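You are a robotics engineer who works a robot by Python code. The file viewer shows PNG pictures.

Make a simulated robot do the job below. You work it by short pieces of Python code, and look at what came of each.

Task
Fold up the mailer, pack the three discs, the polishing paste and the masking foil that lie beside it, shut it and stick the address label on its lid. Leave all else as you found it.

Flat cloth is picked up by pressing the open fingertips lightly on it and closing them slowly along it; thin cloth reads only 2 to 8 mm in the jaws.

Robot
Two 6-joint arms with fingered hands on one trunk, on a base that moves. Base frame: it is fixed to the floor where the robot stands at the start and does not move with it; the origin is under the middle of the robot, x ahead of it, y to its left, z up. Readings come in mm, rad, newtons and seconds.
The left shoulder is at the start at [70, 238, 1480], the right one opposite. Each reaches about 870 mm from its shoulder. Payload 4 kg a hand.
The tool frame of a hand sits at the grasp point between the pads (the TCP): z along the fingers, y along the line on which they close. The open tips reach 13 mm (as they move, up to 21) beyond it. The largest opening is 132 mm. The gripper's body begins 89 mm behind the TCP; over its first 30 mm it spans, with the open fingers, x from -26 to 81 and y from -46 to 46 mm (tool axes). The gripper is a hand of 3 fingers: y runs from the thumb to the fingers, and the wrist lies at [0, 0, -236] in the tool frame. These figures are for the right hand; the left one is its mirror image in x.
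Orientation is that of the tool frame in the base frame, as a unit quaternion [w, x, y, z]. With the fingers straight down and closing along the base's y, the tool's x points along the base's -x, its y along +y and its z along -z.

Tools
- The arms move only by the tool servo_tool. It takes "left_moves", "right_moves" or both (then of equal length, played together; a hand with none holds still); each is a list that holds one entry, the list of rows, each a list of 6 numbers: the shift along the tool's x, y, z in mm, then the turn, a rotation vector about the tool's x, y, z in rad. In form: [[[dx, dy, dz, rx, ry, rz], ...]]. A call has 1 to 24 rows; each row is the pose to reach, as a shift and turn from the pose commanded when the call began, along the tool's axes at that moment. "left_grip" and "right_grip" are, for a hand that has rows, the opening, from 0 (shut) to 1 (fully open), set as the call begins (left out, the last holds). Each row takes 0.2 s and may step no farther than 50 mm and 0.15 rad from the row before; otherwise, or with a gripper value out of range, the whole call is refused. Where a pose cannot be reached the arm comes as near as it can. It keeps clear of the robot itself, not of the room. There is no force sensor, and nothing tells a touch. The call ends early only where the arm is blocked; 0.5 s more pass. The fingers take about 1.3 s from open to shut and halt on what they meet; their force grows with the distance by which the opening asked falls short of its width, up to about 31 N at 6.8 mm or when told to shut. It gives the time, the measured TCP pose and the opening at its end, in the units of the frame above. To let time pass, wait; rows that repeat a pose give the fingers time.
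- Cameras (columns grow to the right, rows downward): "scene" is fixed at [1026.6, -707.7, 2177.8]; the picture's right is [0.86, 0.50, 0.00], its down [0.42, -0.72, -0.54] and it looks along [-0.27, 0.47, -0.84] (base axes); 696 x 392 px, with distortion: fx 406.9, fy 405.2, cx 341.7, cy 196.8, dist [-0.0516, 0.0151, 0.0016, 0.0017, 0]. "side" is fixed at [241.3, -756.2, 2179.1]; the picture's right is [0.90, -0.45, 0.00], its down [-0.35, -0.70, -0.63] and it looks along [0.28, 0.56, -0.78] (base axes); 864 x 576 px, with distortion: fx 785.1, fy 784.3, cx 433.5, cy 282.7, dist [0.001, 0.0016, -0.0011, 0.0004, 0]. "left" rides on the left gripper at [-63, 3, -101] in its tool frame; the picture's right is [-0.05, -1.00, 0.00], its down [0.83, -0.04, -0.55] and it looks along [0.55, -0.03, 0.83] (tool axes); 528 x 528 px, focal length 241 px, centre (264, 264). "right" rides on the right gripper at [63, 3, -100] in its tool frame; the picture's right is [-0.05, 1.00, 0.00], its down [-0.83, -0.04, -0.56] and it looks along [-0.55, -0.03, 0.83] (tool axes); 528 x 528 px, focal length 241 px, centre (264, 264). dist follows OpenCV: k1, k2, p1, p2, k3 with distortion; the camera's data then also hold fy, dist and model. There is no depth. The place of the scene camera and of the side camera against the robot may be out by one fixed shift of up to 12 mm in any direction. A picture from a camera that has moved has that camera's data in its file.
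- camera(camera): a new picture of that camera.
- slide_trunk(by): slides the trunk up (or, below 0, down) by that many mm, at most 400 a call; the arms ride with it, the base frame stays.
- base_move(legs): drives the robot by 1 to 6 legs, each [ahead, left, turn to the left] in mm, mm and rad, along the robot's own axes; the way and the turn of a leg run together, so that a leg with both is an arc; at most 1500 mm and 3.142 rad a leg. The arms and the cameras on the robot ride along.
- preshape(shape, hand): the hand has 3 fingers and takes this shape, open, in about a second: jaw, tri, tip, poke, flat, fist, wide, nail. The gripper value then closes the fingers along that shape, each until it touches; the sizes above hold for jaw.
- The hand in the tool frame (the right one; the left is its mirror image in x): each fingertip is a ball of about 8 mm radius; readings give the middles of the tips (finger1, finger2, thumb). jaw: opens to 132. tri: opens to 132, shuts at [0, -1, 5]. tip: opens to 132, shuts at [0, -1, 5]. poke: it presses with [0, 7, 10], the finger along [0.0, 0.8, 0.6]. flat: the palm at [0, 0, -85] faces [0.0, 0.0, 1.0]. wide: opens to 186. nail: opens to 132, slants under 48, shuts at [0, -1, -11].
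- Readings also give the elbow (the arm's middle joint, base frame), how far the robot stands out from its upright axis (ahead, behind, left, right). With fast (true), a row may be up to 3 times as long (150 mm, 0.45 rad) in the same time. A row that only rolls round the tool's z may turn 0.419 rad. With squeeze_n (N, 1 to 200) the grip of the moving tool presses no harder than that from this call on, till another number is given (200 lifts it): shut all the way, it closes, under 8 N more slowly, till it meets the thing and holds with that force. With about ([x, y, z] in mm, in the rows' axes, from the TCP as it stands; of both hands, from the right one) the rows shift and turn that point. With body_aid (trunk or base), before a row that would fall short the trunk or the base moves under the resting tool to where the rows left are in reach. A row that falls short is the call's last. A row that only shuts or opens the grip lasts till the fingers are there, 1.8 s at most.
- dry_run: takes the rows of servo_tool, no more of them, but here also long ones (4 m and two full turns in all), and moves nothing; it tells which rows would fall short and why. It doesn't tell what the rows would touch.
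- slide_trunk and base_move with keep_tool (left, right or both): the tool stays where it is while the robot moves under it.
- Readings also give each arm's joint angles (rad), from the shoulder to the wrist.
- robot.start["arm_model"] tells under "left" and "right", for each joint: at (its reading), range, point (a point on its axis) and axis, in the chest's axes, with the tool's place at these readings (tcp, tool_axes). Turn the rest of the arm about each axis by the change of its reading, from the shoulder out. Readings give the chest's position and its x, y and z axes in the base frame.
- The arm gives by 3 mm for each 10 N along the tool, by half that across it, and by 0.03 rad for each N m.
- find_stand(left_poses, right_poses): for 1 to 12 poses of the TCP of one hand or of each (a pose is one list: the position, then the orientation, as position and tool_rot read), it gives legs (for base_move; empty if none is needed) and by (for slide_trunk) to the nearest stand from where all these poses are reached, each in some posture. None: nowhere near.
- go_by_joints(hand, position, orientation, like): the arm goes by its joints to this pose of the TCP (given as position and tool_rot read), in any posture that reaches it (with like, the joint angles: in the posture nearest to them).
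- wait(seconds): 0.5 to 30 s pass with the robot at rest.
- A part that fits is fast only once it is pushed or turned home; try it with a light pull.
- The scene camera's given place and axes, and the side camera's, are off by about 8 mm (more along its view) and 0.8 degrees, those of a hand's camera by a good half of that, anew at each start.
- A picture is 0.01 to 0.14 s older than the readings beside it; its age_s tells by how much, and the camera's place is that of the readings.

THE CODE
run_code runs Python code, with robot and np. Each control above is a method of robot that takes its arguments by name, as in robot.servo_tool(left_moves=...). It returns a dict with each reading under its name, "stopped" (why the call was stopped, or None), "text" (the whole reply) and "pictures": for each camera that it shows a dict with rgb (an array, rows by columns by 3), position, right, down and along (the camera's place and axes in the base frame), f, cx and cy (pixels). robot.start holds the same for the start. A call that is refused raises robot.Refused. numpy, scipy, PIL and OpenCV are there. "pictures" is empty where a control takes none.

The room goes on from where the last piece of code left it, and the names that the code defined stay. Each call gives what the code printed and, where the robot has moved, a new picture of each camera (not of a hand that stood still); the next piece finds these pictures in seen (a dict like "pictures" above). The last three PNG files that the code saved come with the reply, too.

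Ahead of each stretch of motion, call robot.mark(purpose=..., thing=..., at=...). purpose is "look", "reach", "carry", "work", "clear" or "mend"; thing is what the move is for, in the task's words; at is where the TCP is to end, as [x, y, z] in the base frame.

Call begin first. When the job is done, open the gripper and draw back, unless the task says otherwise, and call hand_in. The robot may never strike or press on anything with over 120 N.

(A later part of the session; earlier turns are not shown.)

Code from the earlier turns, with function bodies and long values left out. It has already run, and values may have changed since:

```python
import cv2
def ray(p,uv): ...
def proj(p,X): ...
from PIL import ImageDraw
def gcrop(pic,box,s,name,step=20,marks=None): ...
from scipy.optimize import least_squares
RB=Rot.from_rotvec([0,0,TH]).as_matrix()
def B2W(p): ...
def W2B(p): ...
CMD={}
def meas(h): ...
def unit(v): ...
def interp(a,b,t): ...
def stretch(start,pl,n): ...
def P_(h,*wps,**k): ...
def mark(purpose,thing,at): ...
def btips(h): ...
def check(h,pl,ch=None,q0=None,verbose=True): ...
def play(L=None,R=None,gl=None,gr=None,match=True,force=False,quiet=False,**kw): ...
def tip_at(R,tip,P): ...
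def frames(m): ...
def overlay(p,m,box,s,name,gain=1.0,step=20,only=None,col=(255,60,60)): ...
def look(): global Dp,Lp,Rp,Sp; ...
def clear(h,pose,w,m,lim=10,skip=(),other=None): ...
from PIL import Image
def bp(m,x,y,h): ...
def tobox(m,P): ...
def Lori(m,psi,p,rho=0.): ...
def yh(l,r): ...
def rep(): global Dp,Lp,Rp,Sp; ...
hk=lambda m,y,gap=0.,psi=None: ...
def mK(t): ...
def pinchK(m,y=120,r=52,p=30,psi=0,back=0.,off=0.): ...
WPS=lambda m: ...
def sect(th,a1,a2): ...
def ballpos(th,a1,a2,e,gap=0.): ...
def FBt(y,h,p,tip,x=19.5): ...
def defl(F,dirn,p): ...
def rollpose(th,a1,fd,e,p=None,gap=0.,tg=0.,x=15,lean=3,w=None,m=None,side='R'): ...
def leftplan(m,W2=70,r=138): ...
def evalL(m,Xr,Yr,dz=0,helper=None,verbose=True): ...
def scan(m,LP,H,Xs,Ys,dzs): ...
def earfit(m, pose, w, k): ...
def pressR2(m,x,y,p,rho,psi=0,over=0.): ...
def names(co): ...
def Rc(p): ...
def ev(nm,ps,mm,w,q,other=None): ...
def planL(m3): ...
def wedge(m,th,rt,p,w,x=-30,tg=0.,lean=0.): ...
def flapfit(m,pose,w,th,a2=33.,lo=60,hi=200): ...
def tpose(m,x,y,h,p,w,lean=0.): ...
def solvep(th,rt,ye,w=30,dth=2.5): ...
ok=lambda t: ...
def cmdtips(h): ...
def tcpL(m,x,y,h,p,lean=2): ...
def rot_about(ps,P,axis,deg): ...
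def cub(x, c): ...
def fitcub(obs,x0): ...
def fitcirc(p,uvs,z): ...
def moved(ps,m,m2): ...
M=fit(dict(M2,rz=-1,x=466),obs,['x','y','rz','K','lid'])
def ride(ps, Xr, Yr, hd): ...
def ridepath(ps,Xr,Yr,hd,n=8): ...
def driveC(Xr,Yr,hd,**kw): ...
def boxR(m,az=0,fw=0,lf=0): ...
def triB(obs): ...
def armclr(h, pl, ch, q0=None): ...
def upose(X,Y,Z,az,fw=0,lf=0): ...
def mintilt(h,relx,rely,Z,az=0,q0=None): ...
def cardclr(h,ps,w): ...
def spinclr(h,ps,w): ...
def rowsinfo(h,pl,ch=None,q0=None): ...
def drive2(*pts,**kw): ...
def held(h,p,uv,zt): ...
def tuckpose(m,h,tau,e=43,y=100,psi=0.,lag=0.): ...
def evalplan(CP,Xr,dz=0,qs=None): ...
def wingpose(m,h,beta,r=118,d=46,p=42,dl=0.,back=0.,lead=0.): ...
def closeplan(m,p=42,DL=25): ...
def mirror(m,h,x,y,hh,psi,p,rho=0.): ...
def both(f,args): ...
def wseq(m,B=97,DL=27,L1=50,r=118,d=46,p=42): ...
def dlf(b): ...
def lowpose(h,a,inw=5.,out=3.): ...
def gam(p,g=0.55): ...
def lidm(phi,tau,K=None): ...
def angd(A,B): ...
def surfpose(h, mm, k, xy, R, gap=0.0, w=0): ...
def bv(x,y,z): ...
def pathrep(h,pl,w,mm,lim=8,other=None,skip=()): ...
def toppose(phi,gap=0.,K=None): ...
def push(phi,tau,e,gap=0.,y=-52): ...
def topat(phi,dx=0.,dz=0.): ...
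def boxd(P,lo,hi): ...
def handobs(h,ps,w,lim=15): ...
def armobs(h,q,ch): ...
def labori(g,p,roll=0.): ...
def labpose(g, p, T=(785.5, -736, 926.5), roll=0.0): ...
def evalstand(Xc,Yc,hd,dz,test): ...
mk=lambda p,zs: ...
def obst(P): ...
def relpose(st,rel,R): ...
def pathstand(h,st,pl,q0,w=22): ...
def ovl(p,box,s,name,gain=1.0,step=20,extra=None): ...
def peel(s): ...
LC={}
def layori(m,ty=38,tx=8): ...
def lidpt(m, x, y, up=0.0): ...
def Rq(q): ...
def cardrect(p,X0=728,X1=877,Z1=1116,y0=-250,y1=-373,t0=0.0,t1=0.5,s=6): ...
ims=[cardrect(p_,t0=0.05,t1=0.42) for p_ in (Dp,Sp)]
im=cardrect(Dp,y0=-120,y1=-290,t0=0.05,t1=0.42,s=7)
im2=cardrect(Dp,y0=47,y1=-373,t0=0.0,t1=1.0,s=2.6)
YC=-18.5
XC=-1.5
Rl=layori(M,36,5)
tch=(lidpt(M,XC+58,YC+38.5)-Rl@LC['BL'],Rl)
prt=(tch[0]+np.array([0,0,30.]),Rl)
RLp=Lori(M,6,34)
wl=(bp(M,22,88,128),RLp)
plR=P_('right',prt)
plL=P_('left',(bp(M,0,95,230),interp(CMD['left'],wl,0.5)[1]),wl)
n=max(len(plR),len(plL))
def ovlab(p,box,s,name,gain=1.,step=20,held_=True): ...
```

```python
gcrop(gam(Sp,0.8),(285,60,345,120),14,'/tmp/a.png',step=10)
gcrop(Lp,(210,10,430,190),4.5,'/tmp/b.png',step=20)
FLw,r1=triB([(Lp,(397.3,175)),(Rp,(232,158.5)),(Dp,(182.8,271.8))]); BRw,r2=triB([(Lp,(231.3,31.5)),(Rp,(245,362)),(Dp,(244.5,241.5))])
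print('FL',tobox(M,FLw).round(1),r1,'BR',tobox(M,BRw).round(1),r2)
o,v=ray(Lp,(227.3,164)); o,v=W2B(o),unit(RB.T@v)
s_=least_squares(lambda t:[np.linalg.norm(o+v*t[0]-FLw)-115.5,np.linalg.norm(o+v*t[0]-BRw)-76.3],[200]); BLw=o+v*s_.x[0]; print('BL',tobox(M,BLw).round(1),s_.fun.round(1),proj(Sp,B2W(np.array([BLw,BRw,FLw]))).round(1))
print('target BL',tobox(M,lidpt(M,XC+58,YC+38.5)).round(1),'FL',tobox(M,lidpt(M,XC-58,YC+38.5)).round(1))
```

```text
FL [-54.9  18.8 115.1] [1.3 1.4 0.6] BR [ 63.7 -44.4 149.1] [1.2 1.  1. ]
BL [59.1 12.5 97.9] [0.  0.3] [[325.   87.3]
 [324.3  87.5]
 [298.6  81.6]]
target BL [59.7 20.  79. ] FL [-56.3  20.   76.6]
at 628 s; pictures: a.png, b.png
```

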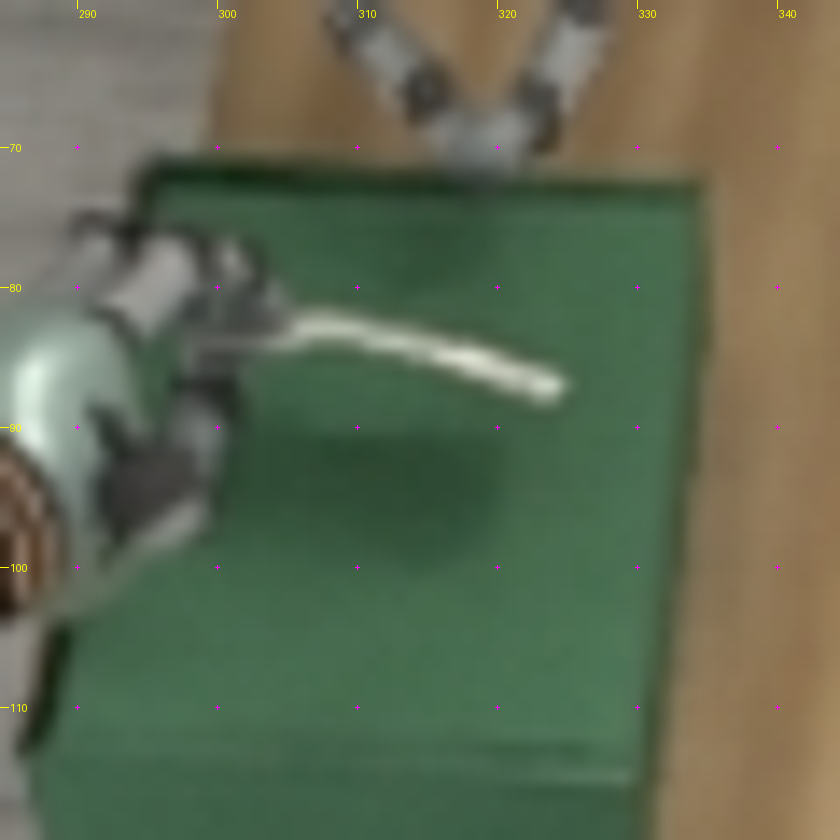

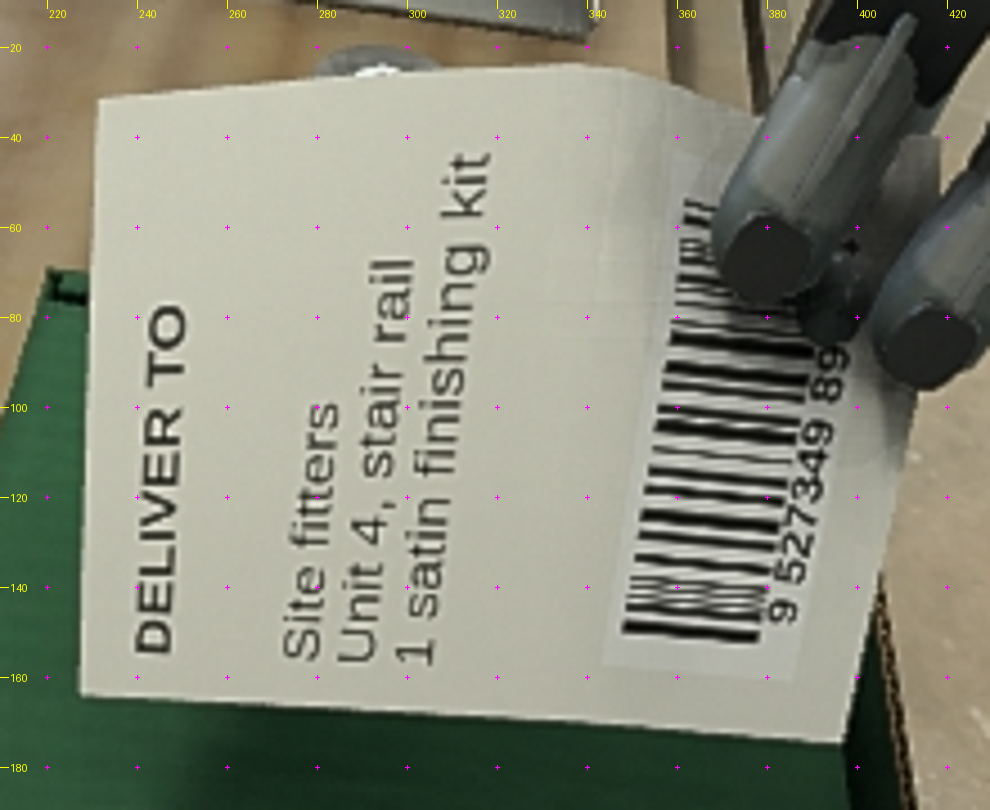

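```python
c0=rot_about(CMD['right'],FLw,[0,0,1],2.6); c0=(c0[0]+bv(-0.5,1.2,0),c0[1])
pl=[(c0[0]+bv(0,dy,-dz),c0[1]) for dy,dz in ((0,7),(0,15),(0,22),(0,29),(-0.3,35),(-1.5,40),(-2.5,43))]
print(tobox(M,pl[-1][0]).round(1),clear('right',pl[-1],0,M,lim=12))
mark('carry','address label',pl[-1][0])
play(R=pl)
look()
ovlab(Lp,(130,0,450,300),3,'/tmp/a.png',held_=False); ovlab(Rp,(60,60,380,400),3,'/tmp/b.png',gain=1.3,held_=False); ovlab(Dp,(130,190,310,350),5.5,'/tmp/c.png',gain=1.2,held_=False)
```

```text
[-38.8 -26.6 108.6] ['lid:tprox 2']
left p [469.3 333.8 979.5] cmd-meas [-1.6 -1.2  1.4] dang 0.4 w 0.1 q [0.112, 0.096, 0.0, 1.382, 1.08, -1.477, -0.024]
right p [406.6 218.6 963. ] cmd-meas [ 0.2 -0.5 -1.5] dang 0.2 w 0.3 q [-0.187, 0.023, 0.0, 1.466, 1.34, -1.201, -1.979]
chest [   8.   248.2 1480.4] [-0.01, 0.09, 0.81]
at 631 s; pictures: scene, right, side, a.png, b.png, c.png
```

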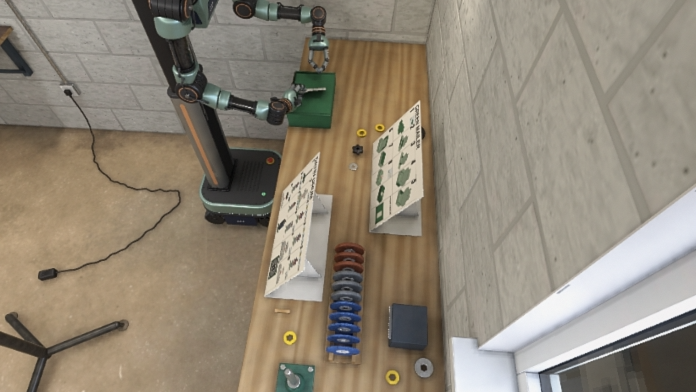

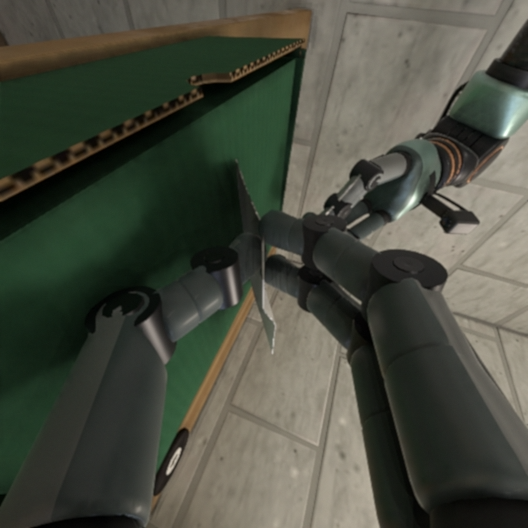

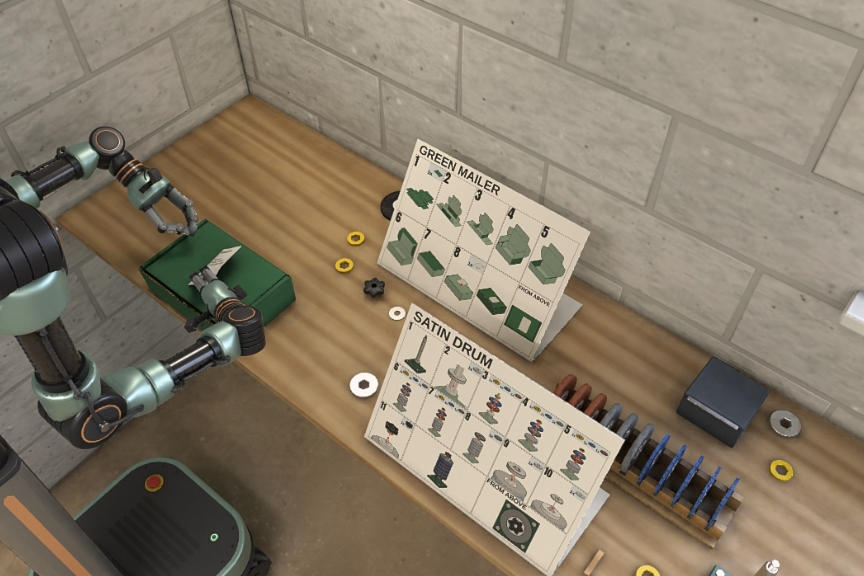

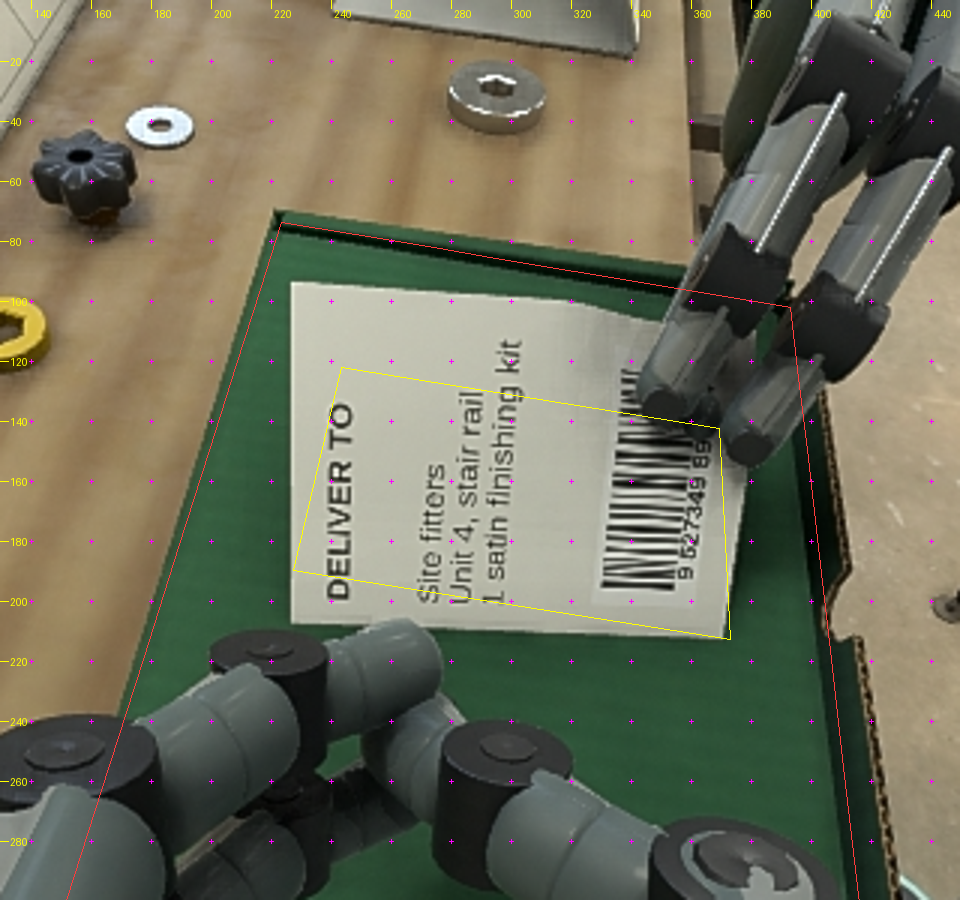

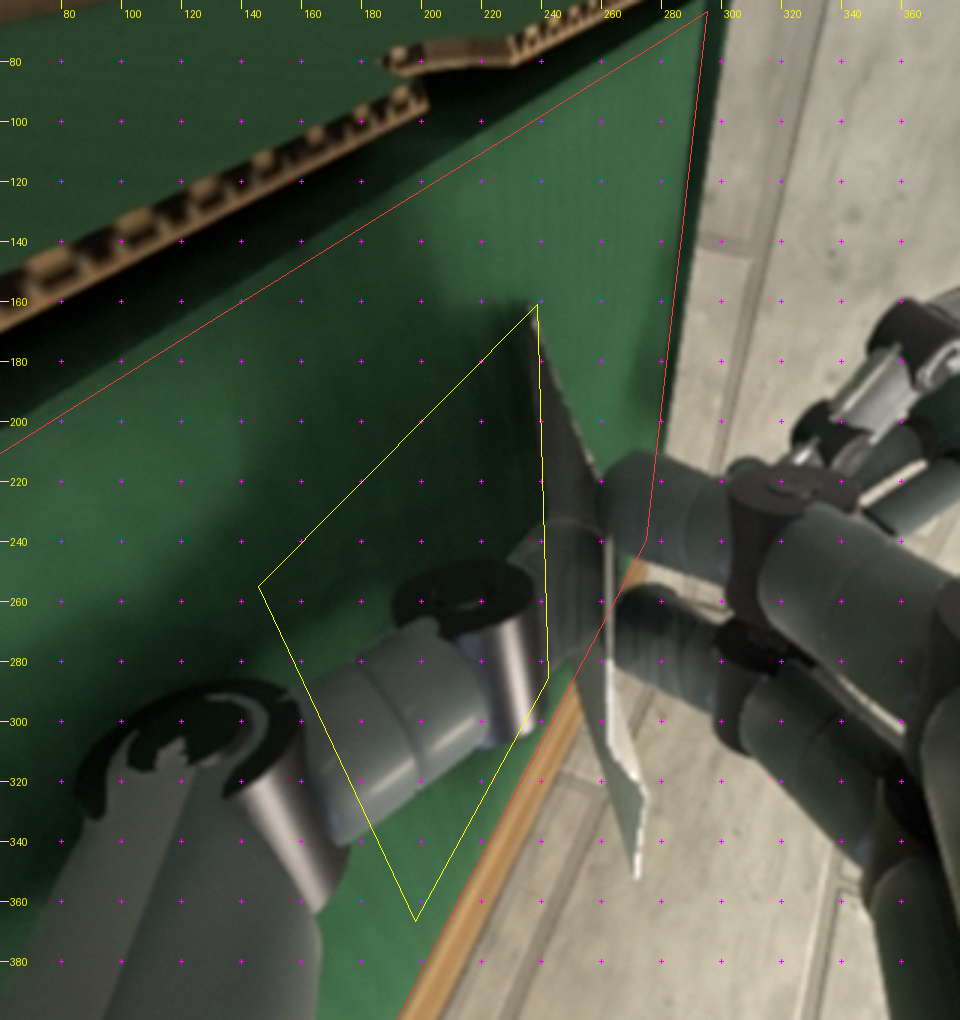

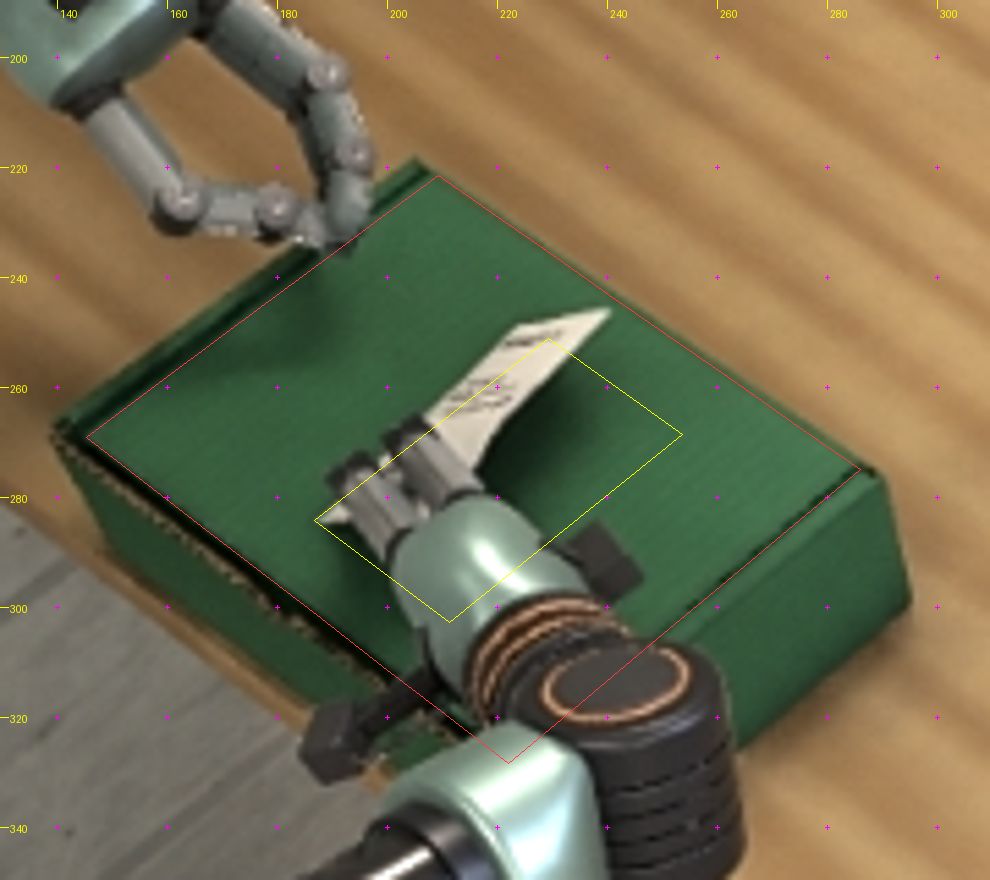

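```python
def onlid(p,uv):
    o,v=ray(p,uv); o,v=W2B(o),RB.T@v; Fm=frames(M)['lid']; n=-Fm[:3,2]; P0=lidpt(M,0,0,0.3); return o+v*((P0-o)@n)/(v@n)
for nm,o in {'FL':[(Lp,(370.5,212.3)),(Rp,(235.5,160)),(Dp,(187,284.3))],'BL':[(Lp,(226.5,207.3)),(Dp,(222.7,248.5))],'BR':[(Lp,(226.5,93.3)),(Rp,(271.7,353)),(Dp,(240.7,245.7))]}.items():
    X,r_=triB(o); print(nm,tobox(M,X).round(1),r_,[tobox(M,onlid(*a)).round(1).tolist() for a in o])
print([tobox(M,t).round(1) for t in btips('right')])
```

```text
FL [-55.7  19.6  75.2] [1.  1.  0.6] [[-54.2, 20.2, 76.9], [-59.0, 15.4, 76.8], [-56.2, 19.0, 76.9]]
BL [56.6 36.5 79.1] [0.7 0.7] [[57.3, 36.3, 79.3], [55.8, 36.2, 79.2]]
BR [ 64.6 -25.  123.8] [0.7 0.9 0.7] [[81.6, -91.0, 79.8], [825.5, 267.1, 95.4], [85.4, 11.9, 79.9]]
[array([-50.1, -17.2, 111.8]), array([-26.8, -22.3, 115.8]), array([-37.7, -24.9, 102.8])]
at 631 s; pictures: none, as the robot has not moved
```

```python
FLw=lidpt(M,0,0); FLw=bp(M,-55.7,19.6,77); c0=CMD['right']
pl=[]
for a,dz in ((-2,2),(-5,3),(-7.5,2),(-8.6,0)):
    ps=rot_about(c0,FLw,[0,0,1],a); pl.append((ps[0]+bv(0,0,dz),ps[1]))
print(clear('right',pl[-1],0,M,lim=12)); check('right',pl)
mark('carry','address label',pl[-1][0])
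play(R=pl)
look()
ovlab(Lp,(130,0,450,300),3,'/tmp/a.png',held_=False); ovlab(Dp,(130,190,310,350),5.5,'/tmp/c.png',gain=1.2,held_=False)
```

```text
['lid:tprox 2']
right n 4 ikerr 0.0 margin 0.41 self 0.15 |j6|>1.06 jump 0.05 armYmax 82 armZmin 984 q [-0.29, 0.0, 0.0, 1.54, 1.36, -1.06, -1.97]
left p [469.3 333.8 979.5] cmd-meas [-1.6 -1.2  1.4] dang 0.4 w 0.1 q [0.113, 0.096, 0.0, 1.381, 1.08, -1.477, -0.026]
right p [400.4 217.2 961. ] cmd-meas [-0.7 -1.1  0.5] dang 0.3 w 0.3 q [-0.297, -0.003, 0.0, 1.56, 1.346, -1.058, -1.957]
chest [   7.9  248.3 1480.3] [-0.01, 0.08, 0.81]
at 632 s; pictures: scene, right, side, a.png, c.png
```

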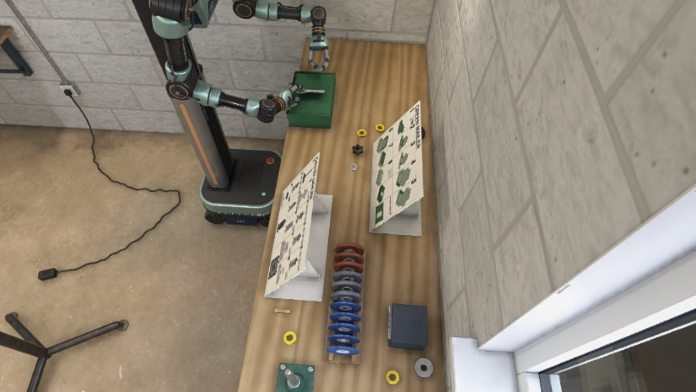

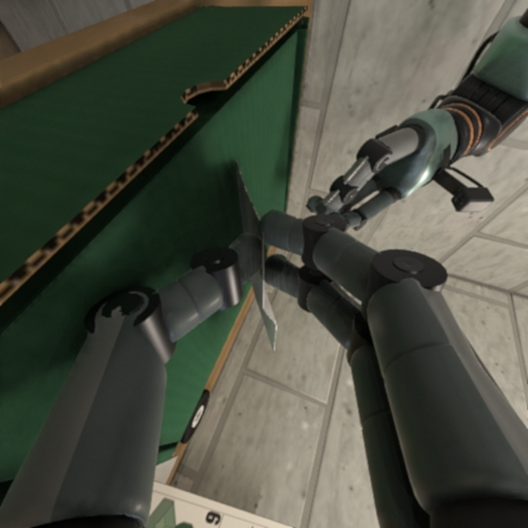

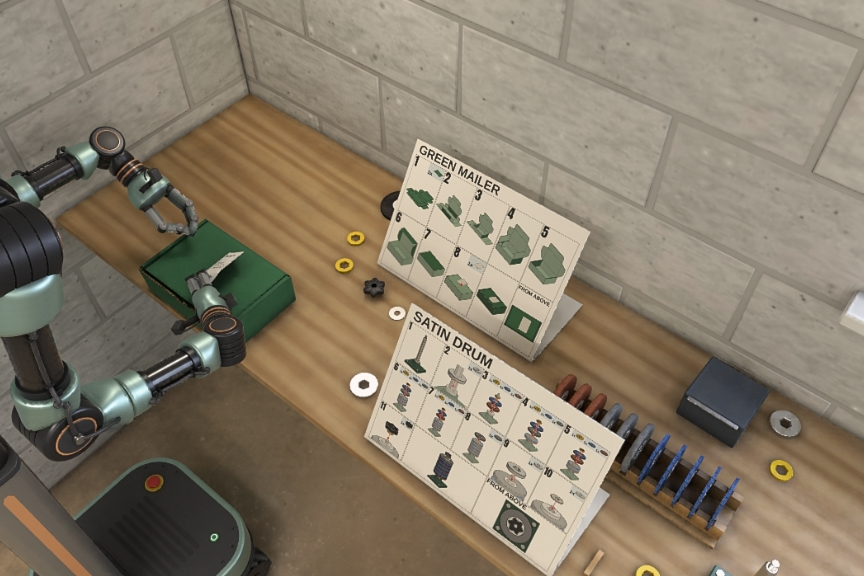

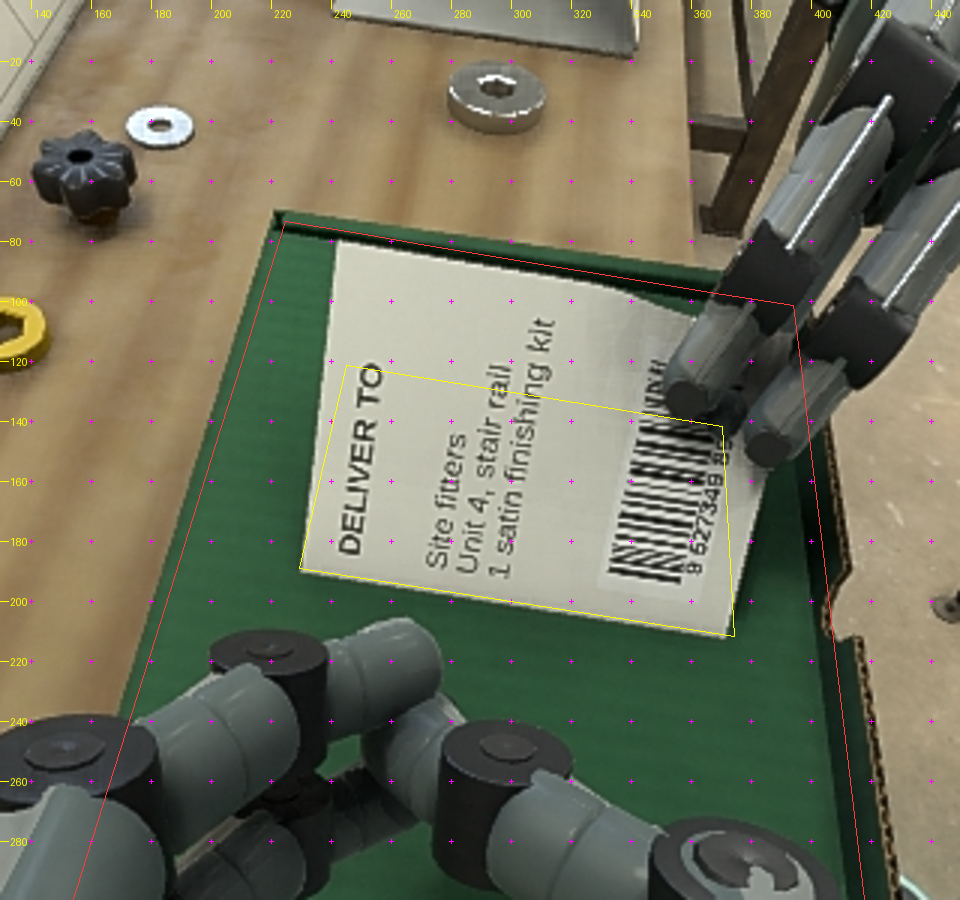

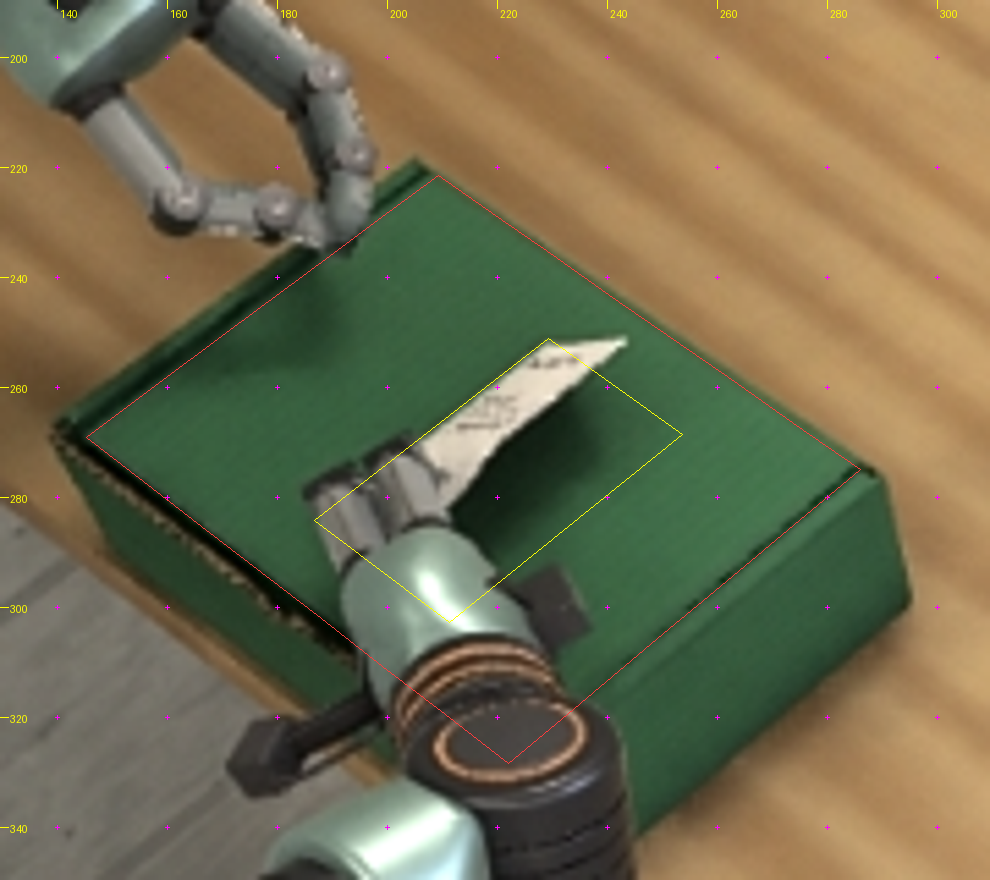

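```python
def lowtip(h):
    P,R=meas(h); T=btips(h); t=T[T[:,2].argmin()]; return R.T@(t-P)
tipL=lowtip('left'); print(tipL.round(1))
def lidh(x): return 75.3+(x+56)*3.4/113
def lpose(x,y,up,R=None):
    R=RLp if R is None else R
    return tip_at(R,tipL,bp(M,x,y,lidh(x)+8.4+up)),R
pin=lpose(12,9,-2.0)
pl=P_('left',lpose(14,20,26),lpose(12,10,9)+(14,),pin+(4,))
check('left',pl); print([clear('left',ps,0,M,lim=6,other=('right',CMD['right'],0)) for ps in pl])
mark('work','address label (press it on)',pin[0])
play(L=pl)
look()
ovlab(Lp,(130,60,450,360),3,'/tmp/a.png',held_=False); ovlab(Rp,(60,60,380,400),3,'/tmp/b.png',gain=1.4,held_=False); ovlab(Dp,(130,190,310,350),5.5,'/tmp/c.png',gain=1.2,held_=False)
print([tobox(M,t).round(1) for t in btips('left')])
```

```text
[12.1  2.3  3.9]
left n 7 ikerr 0.0 margin 0.29 self 0.04 |j6|>1.37 jump 0.10 armYmax 560 armZmin 1026 q [0.09, -0.11, 0.0, 1.3, 0.88, -1.37, -0.08]
[[], [], [], [], ['lid:ftip 5'], ['lid:ftip 1'], ['lid:ftip -2']]
left p [457.  249.2 953.2] cmd-meas [-1.3  0.6 -4.3] dang 0.6 w 0.1 q [0.091, -0.106, 0.0, 1.312, 0.895, -1.388, -0.079]
right p [400.1 217.2 960.9] cmd-meas [-0.5 -1.1  0.6] dang 0.4 w 0.3 q [-0.295, -0.005, 0.0, 1.559, 1.344, -1.058, -1.955]
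chest [   7.2  248.  1480.4] [0.0, 0.06, 0.81]
[array([ 15.3,  -4.6, 108.5]), array([13.3,  8.2, 88.1]), array([10.3,  2.7, 99.2])]
at 635 s; pictures: scene, left, side, a.png, b.png, c.png
```

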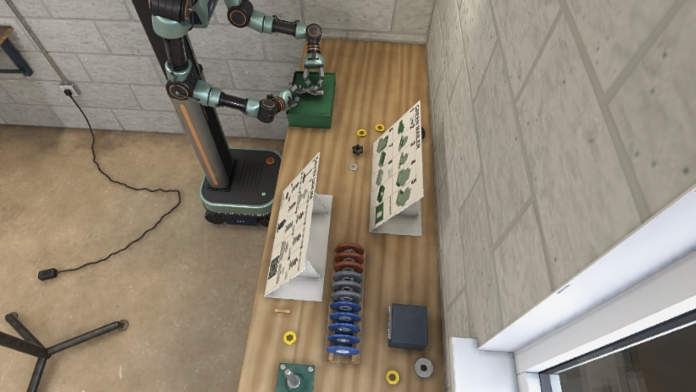

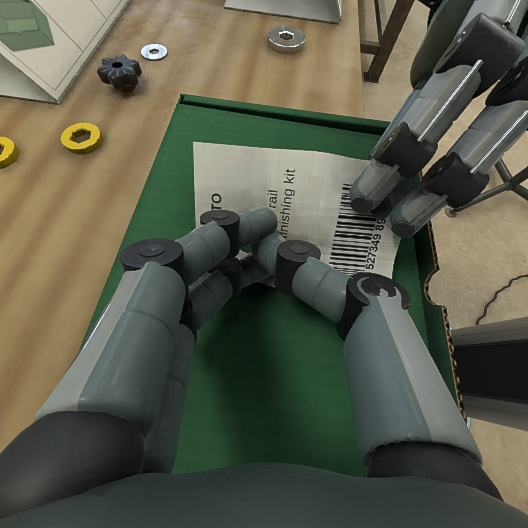

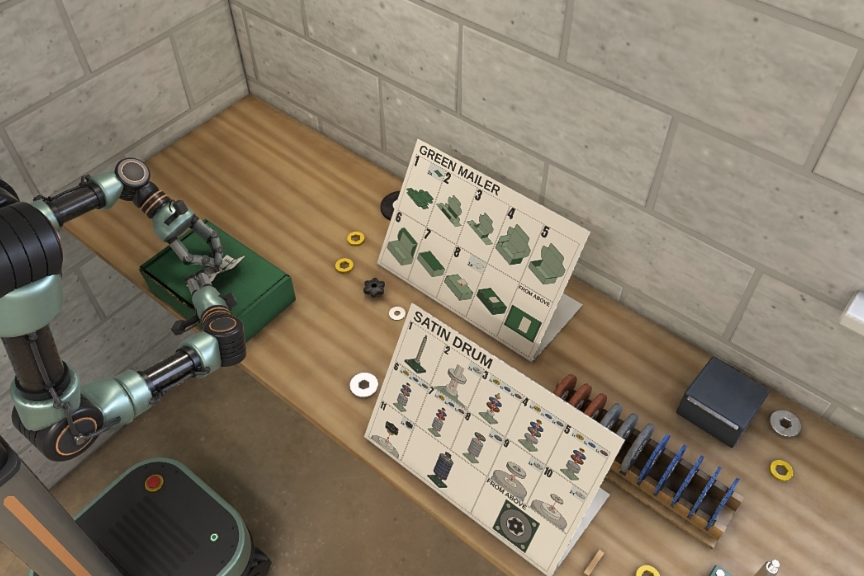

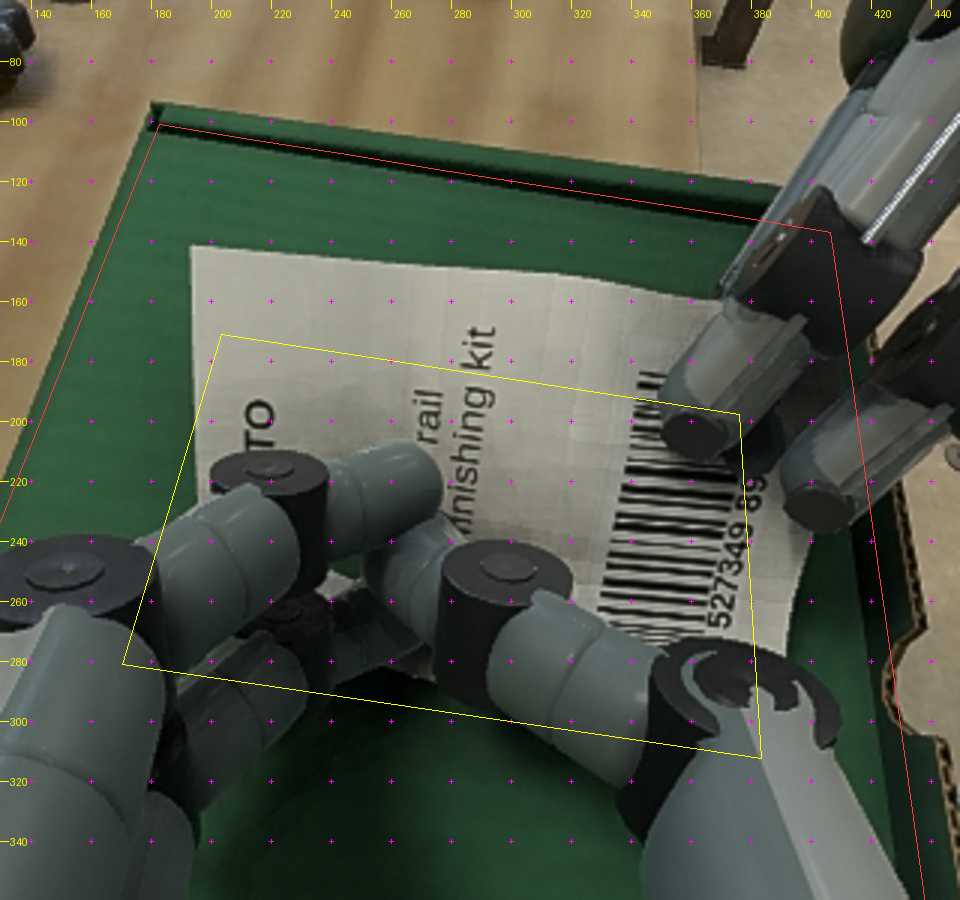

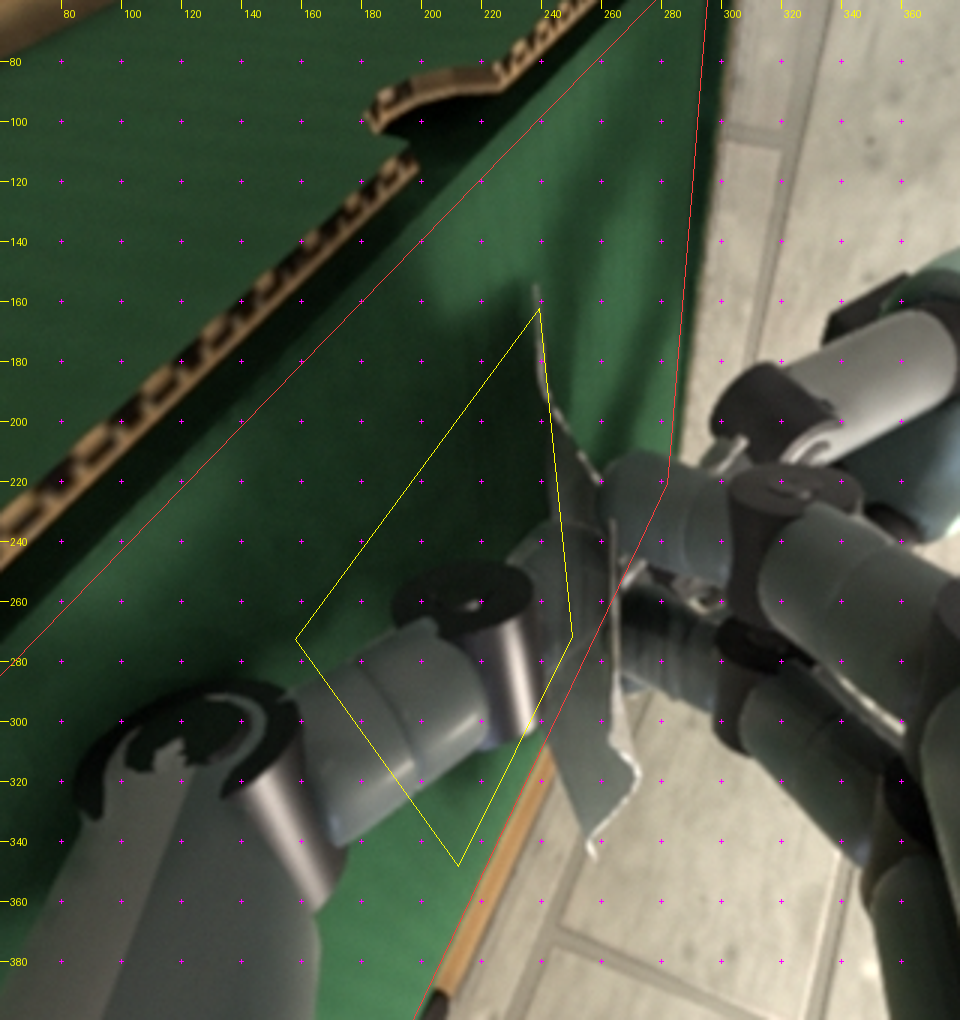

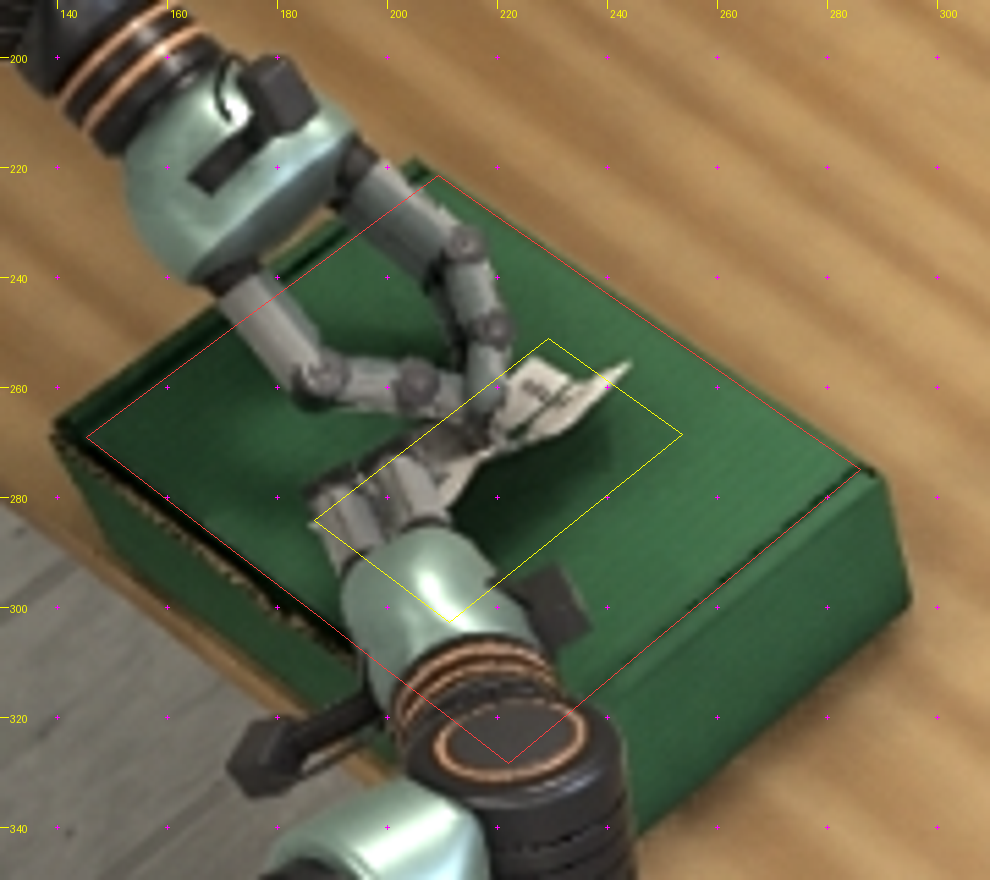

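```python
p0,R0_=CMD['right']; hb=unit(np.r_[R0_[:2,2],0])
pl=[(p0+np.array([0,0,3.]),R0_),(p0+np.array([0,0,4.])-hb*3,R0_)]+[(p0-hb*s+np.array([0,0,dz]),R0_) for s,dz in ((12,4.5),(24,5.5),(38,8),(52,16),(60,30))]
for ps in pl: print(tobox(M,ps[0]).round(0),clear('right',ps,14,M,lim=6))
mark('clear','address label',pl[-1][0])
play(R=pl,gr=0.11)
look()
ovlab(Lp,(130,60,450,360),3,'/tmp/a.png',held_=False); ovlab(Rp,(20,60,340,400),3,'/tmp/b.png',gain=1.4,held_=False); ovlab(Dp,(130,190,310,350),5.5,'/tmp/c.png',gain=1.2,held_=False)
print([tobox(M,t).round(1) for t in btips('left')])
```

```text
[-46. -29. 112.] ['lid:tprox 1']
[-47. -31. 113.] ['lid:tprox 2']
[-51. -39. 113.] ['lid:tprox 3']
[-56. -50. 114.] ['lid:tprox 4']
[-62. -63. 117.] ['spR:tprox 4', 'IR:tprox 4']
[-68. -76. 125.] []
[-71. -83. 139.] []
left p [456.3 248.8 951.5] cmd-meas [-0.6  1.  -2.6] dang 0.4 w 0.1 q [0.091, -0.105, 0.0, 1.309, 0.892, -1.388, -0.08]
right p [375.3 162.8 991.9] cmd-meas [-1.  -1.1 -0.4] dang 0.4 w 15.4 q [-0.407, 0.173, 0.0, 1.73, 1.484, -1.045, -1.881]
chest [   5.9  246.2 1480.1] [0.02, 0.06, 0.81]
[array([ 15.3,  -6.3, 105.6]), array([12.3,  6.6, 86. ]), array([ 9.1,  1.1, 96.8])]
at 637 s; pictures: scene, right, side, a.png, b.png, c.png
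```

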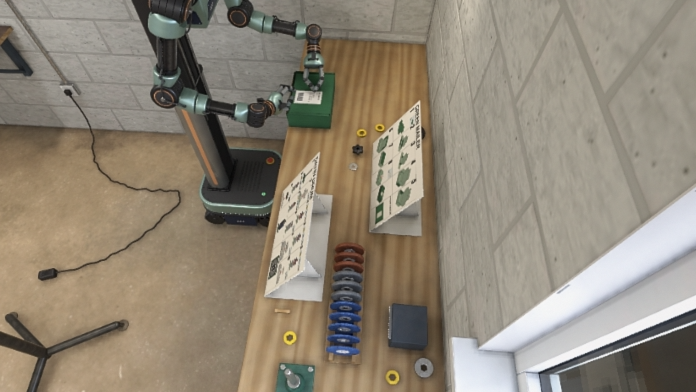

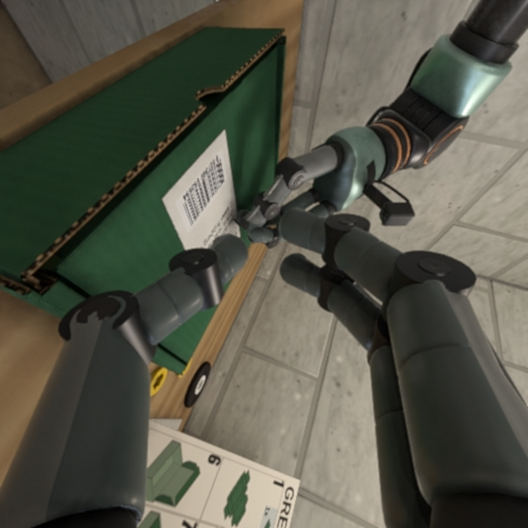

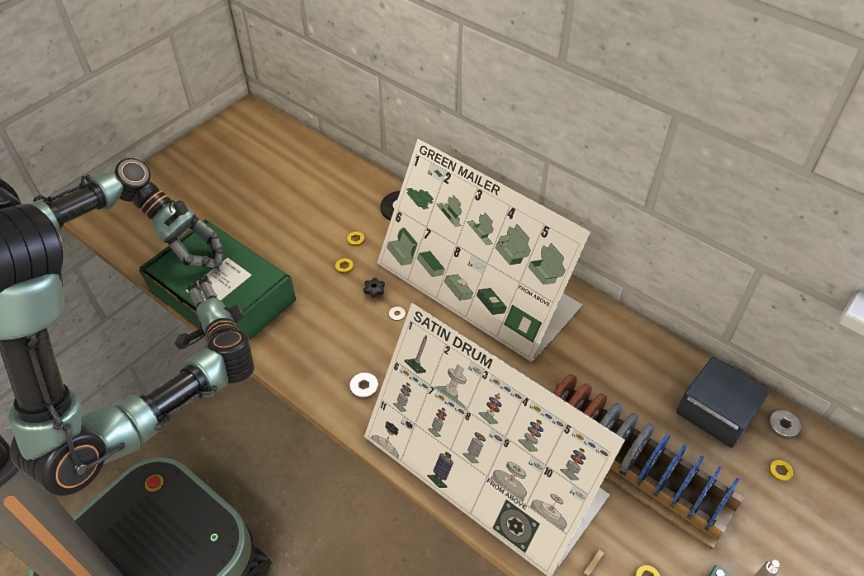

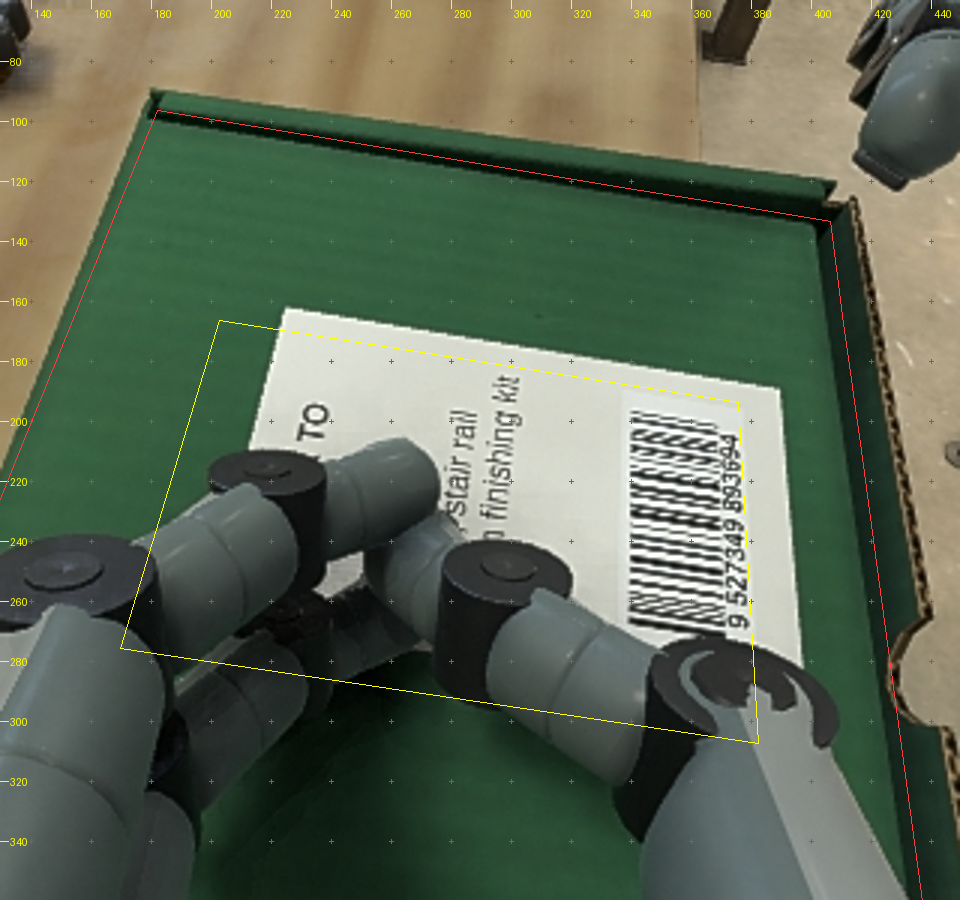

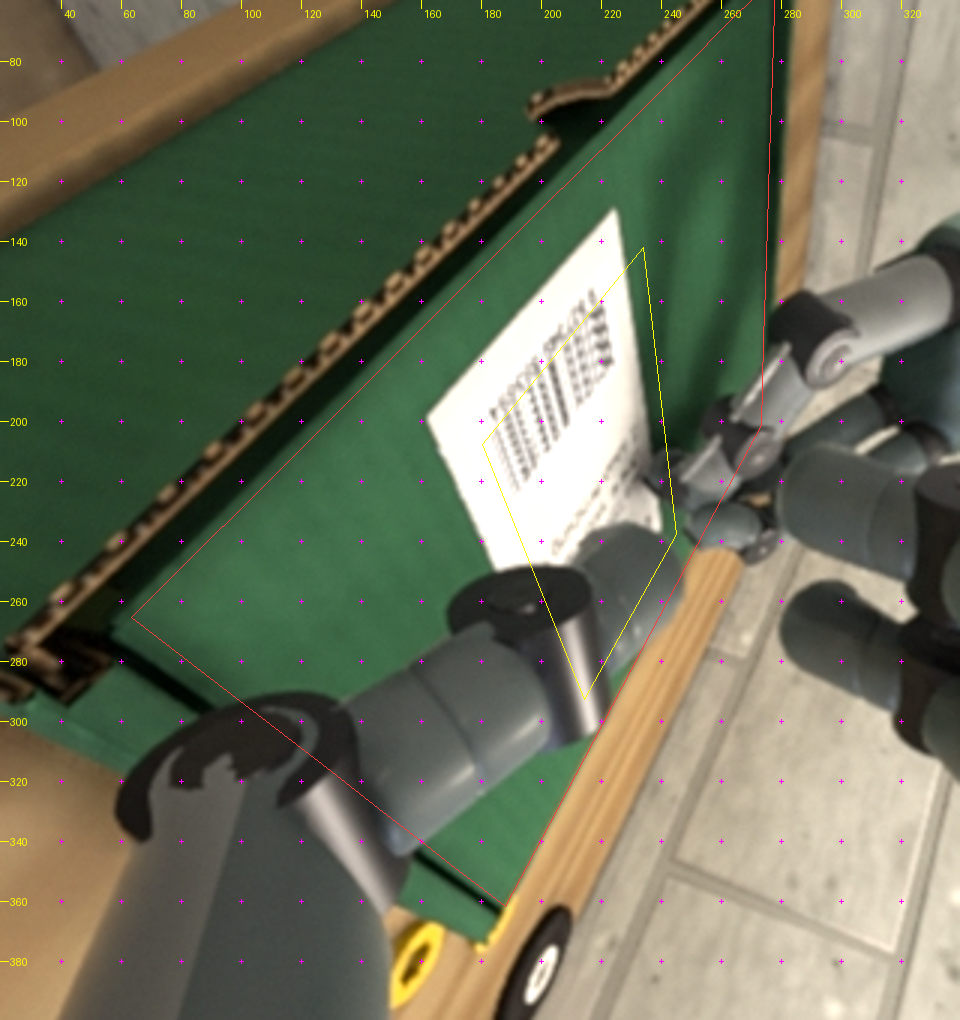

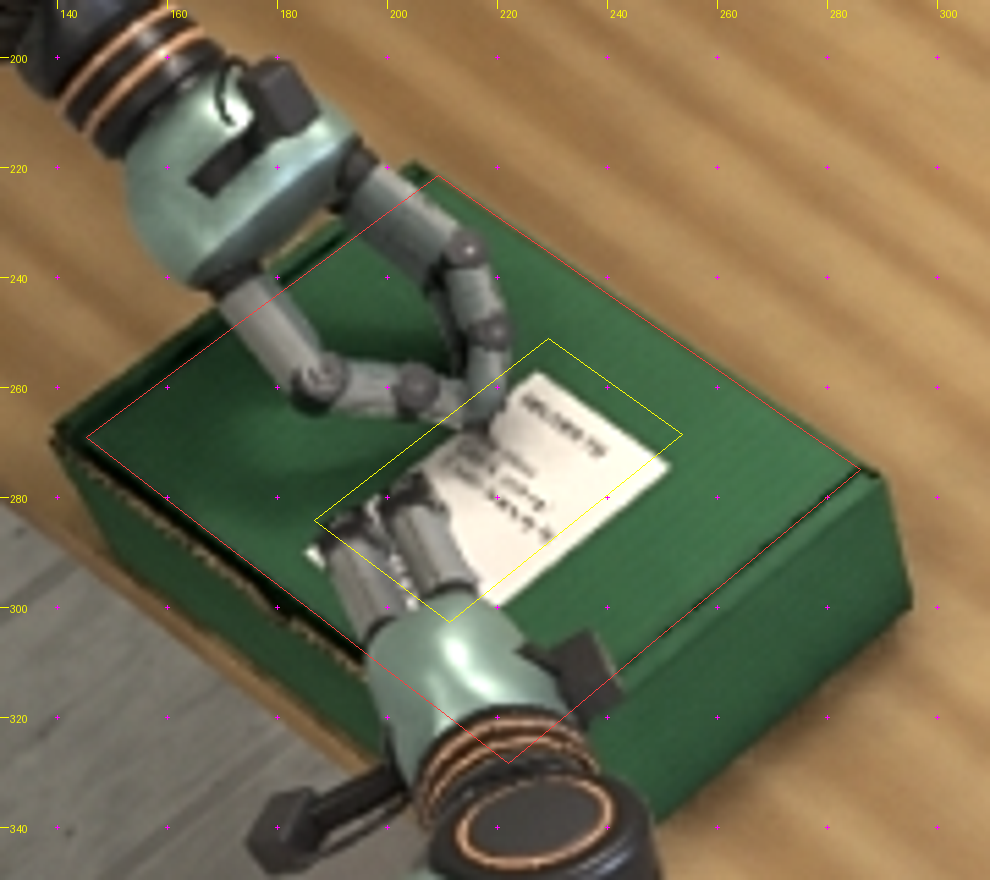

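```python
gcrop(gam(Sp,0.8),(280,60,345,135),12,'/tmp/a.png',step=10)
gcrop(Rp,(140,110,270,270),6,'/tmp/b.png',step=10)
for nm,o in {'FR':[(Lp,(389.3,189.3)),(Rp,(161.5,198.7))],'BR':[(Lp,(224.3,162)),(Dp,(251.3,274.3))],'FL':[(Rp,(224.3,128.7)),(Dp,(184.7,290))],'BL':[(Dp,(227,257.3))],'lidBR':[(Lp,(183,99.5)),(Dp,(286,275))],'lidFR':[(Lp,(401,136.5)),(Rp,(56.5,267))]}.items():
    print(nm,(tobox(M,triB(o)[0]).round(1),triB(o)[1]) if len(o)>1 else '',[tobox(M,onlid(*a)).round(1).tolist() for a in o])
```

```text
FR (array([-68.2, -65. ,  73.3]), array([0.6, 0.6])) [[-65.8, -62.4, 76.7], [-72.2, -67.5, 76.6]]
BR (array([ 46.5, -64.3,  77.7]), array([0.3, 0.3])) [[46.5, -63.2, 79.0], [45.6, -65.4, 79.0]]
FL (array([-67.5,  15. ,  72.1]), array([0.4, 0.4])) [[-72.4, 7.7, 76.6], [-68.9, 11.0, 76.6]]
BL  [[45.0, 10.1, 79.0]]
lidBR (array([  90.7, -121.4,   76.8]), array([0.6, 0.6])) [[88.1, -116.6, 79.9], [89.8, -123.5, 80.0]]
lidFR (array([ -82.5, -123. ,   70.9]), array([0.1, 0.1])) [[-78.7, -115.4, 76.4], [-87.1, -124.2, 76.2]]
at 637 s; pictures: a.png, b.png
```

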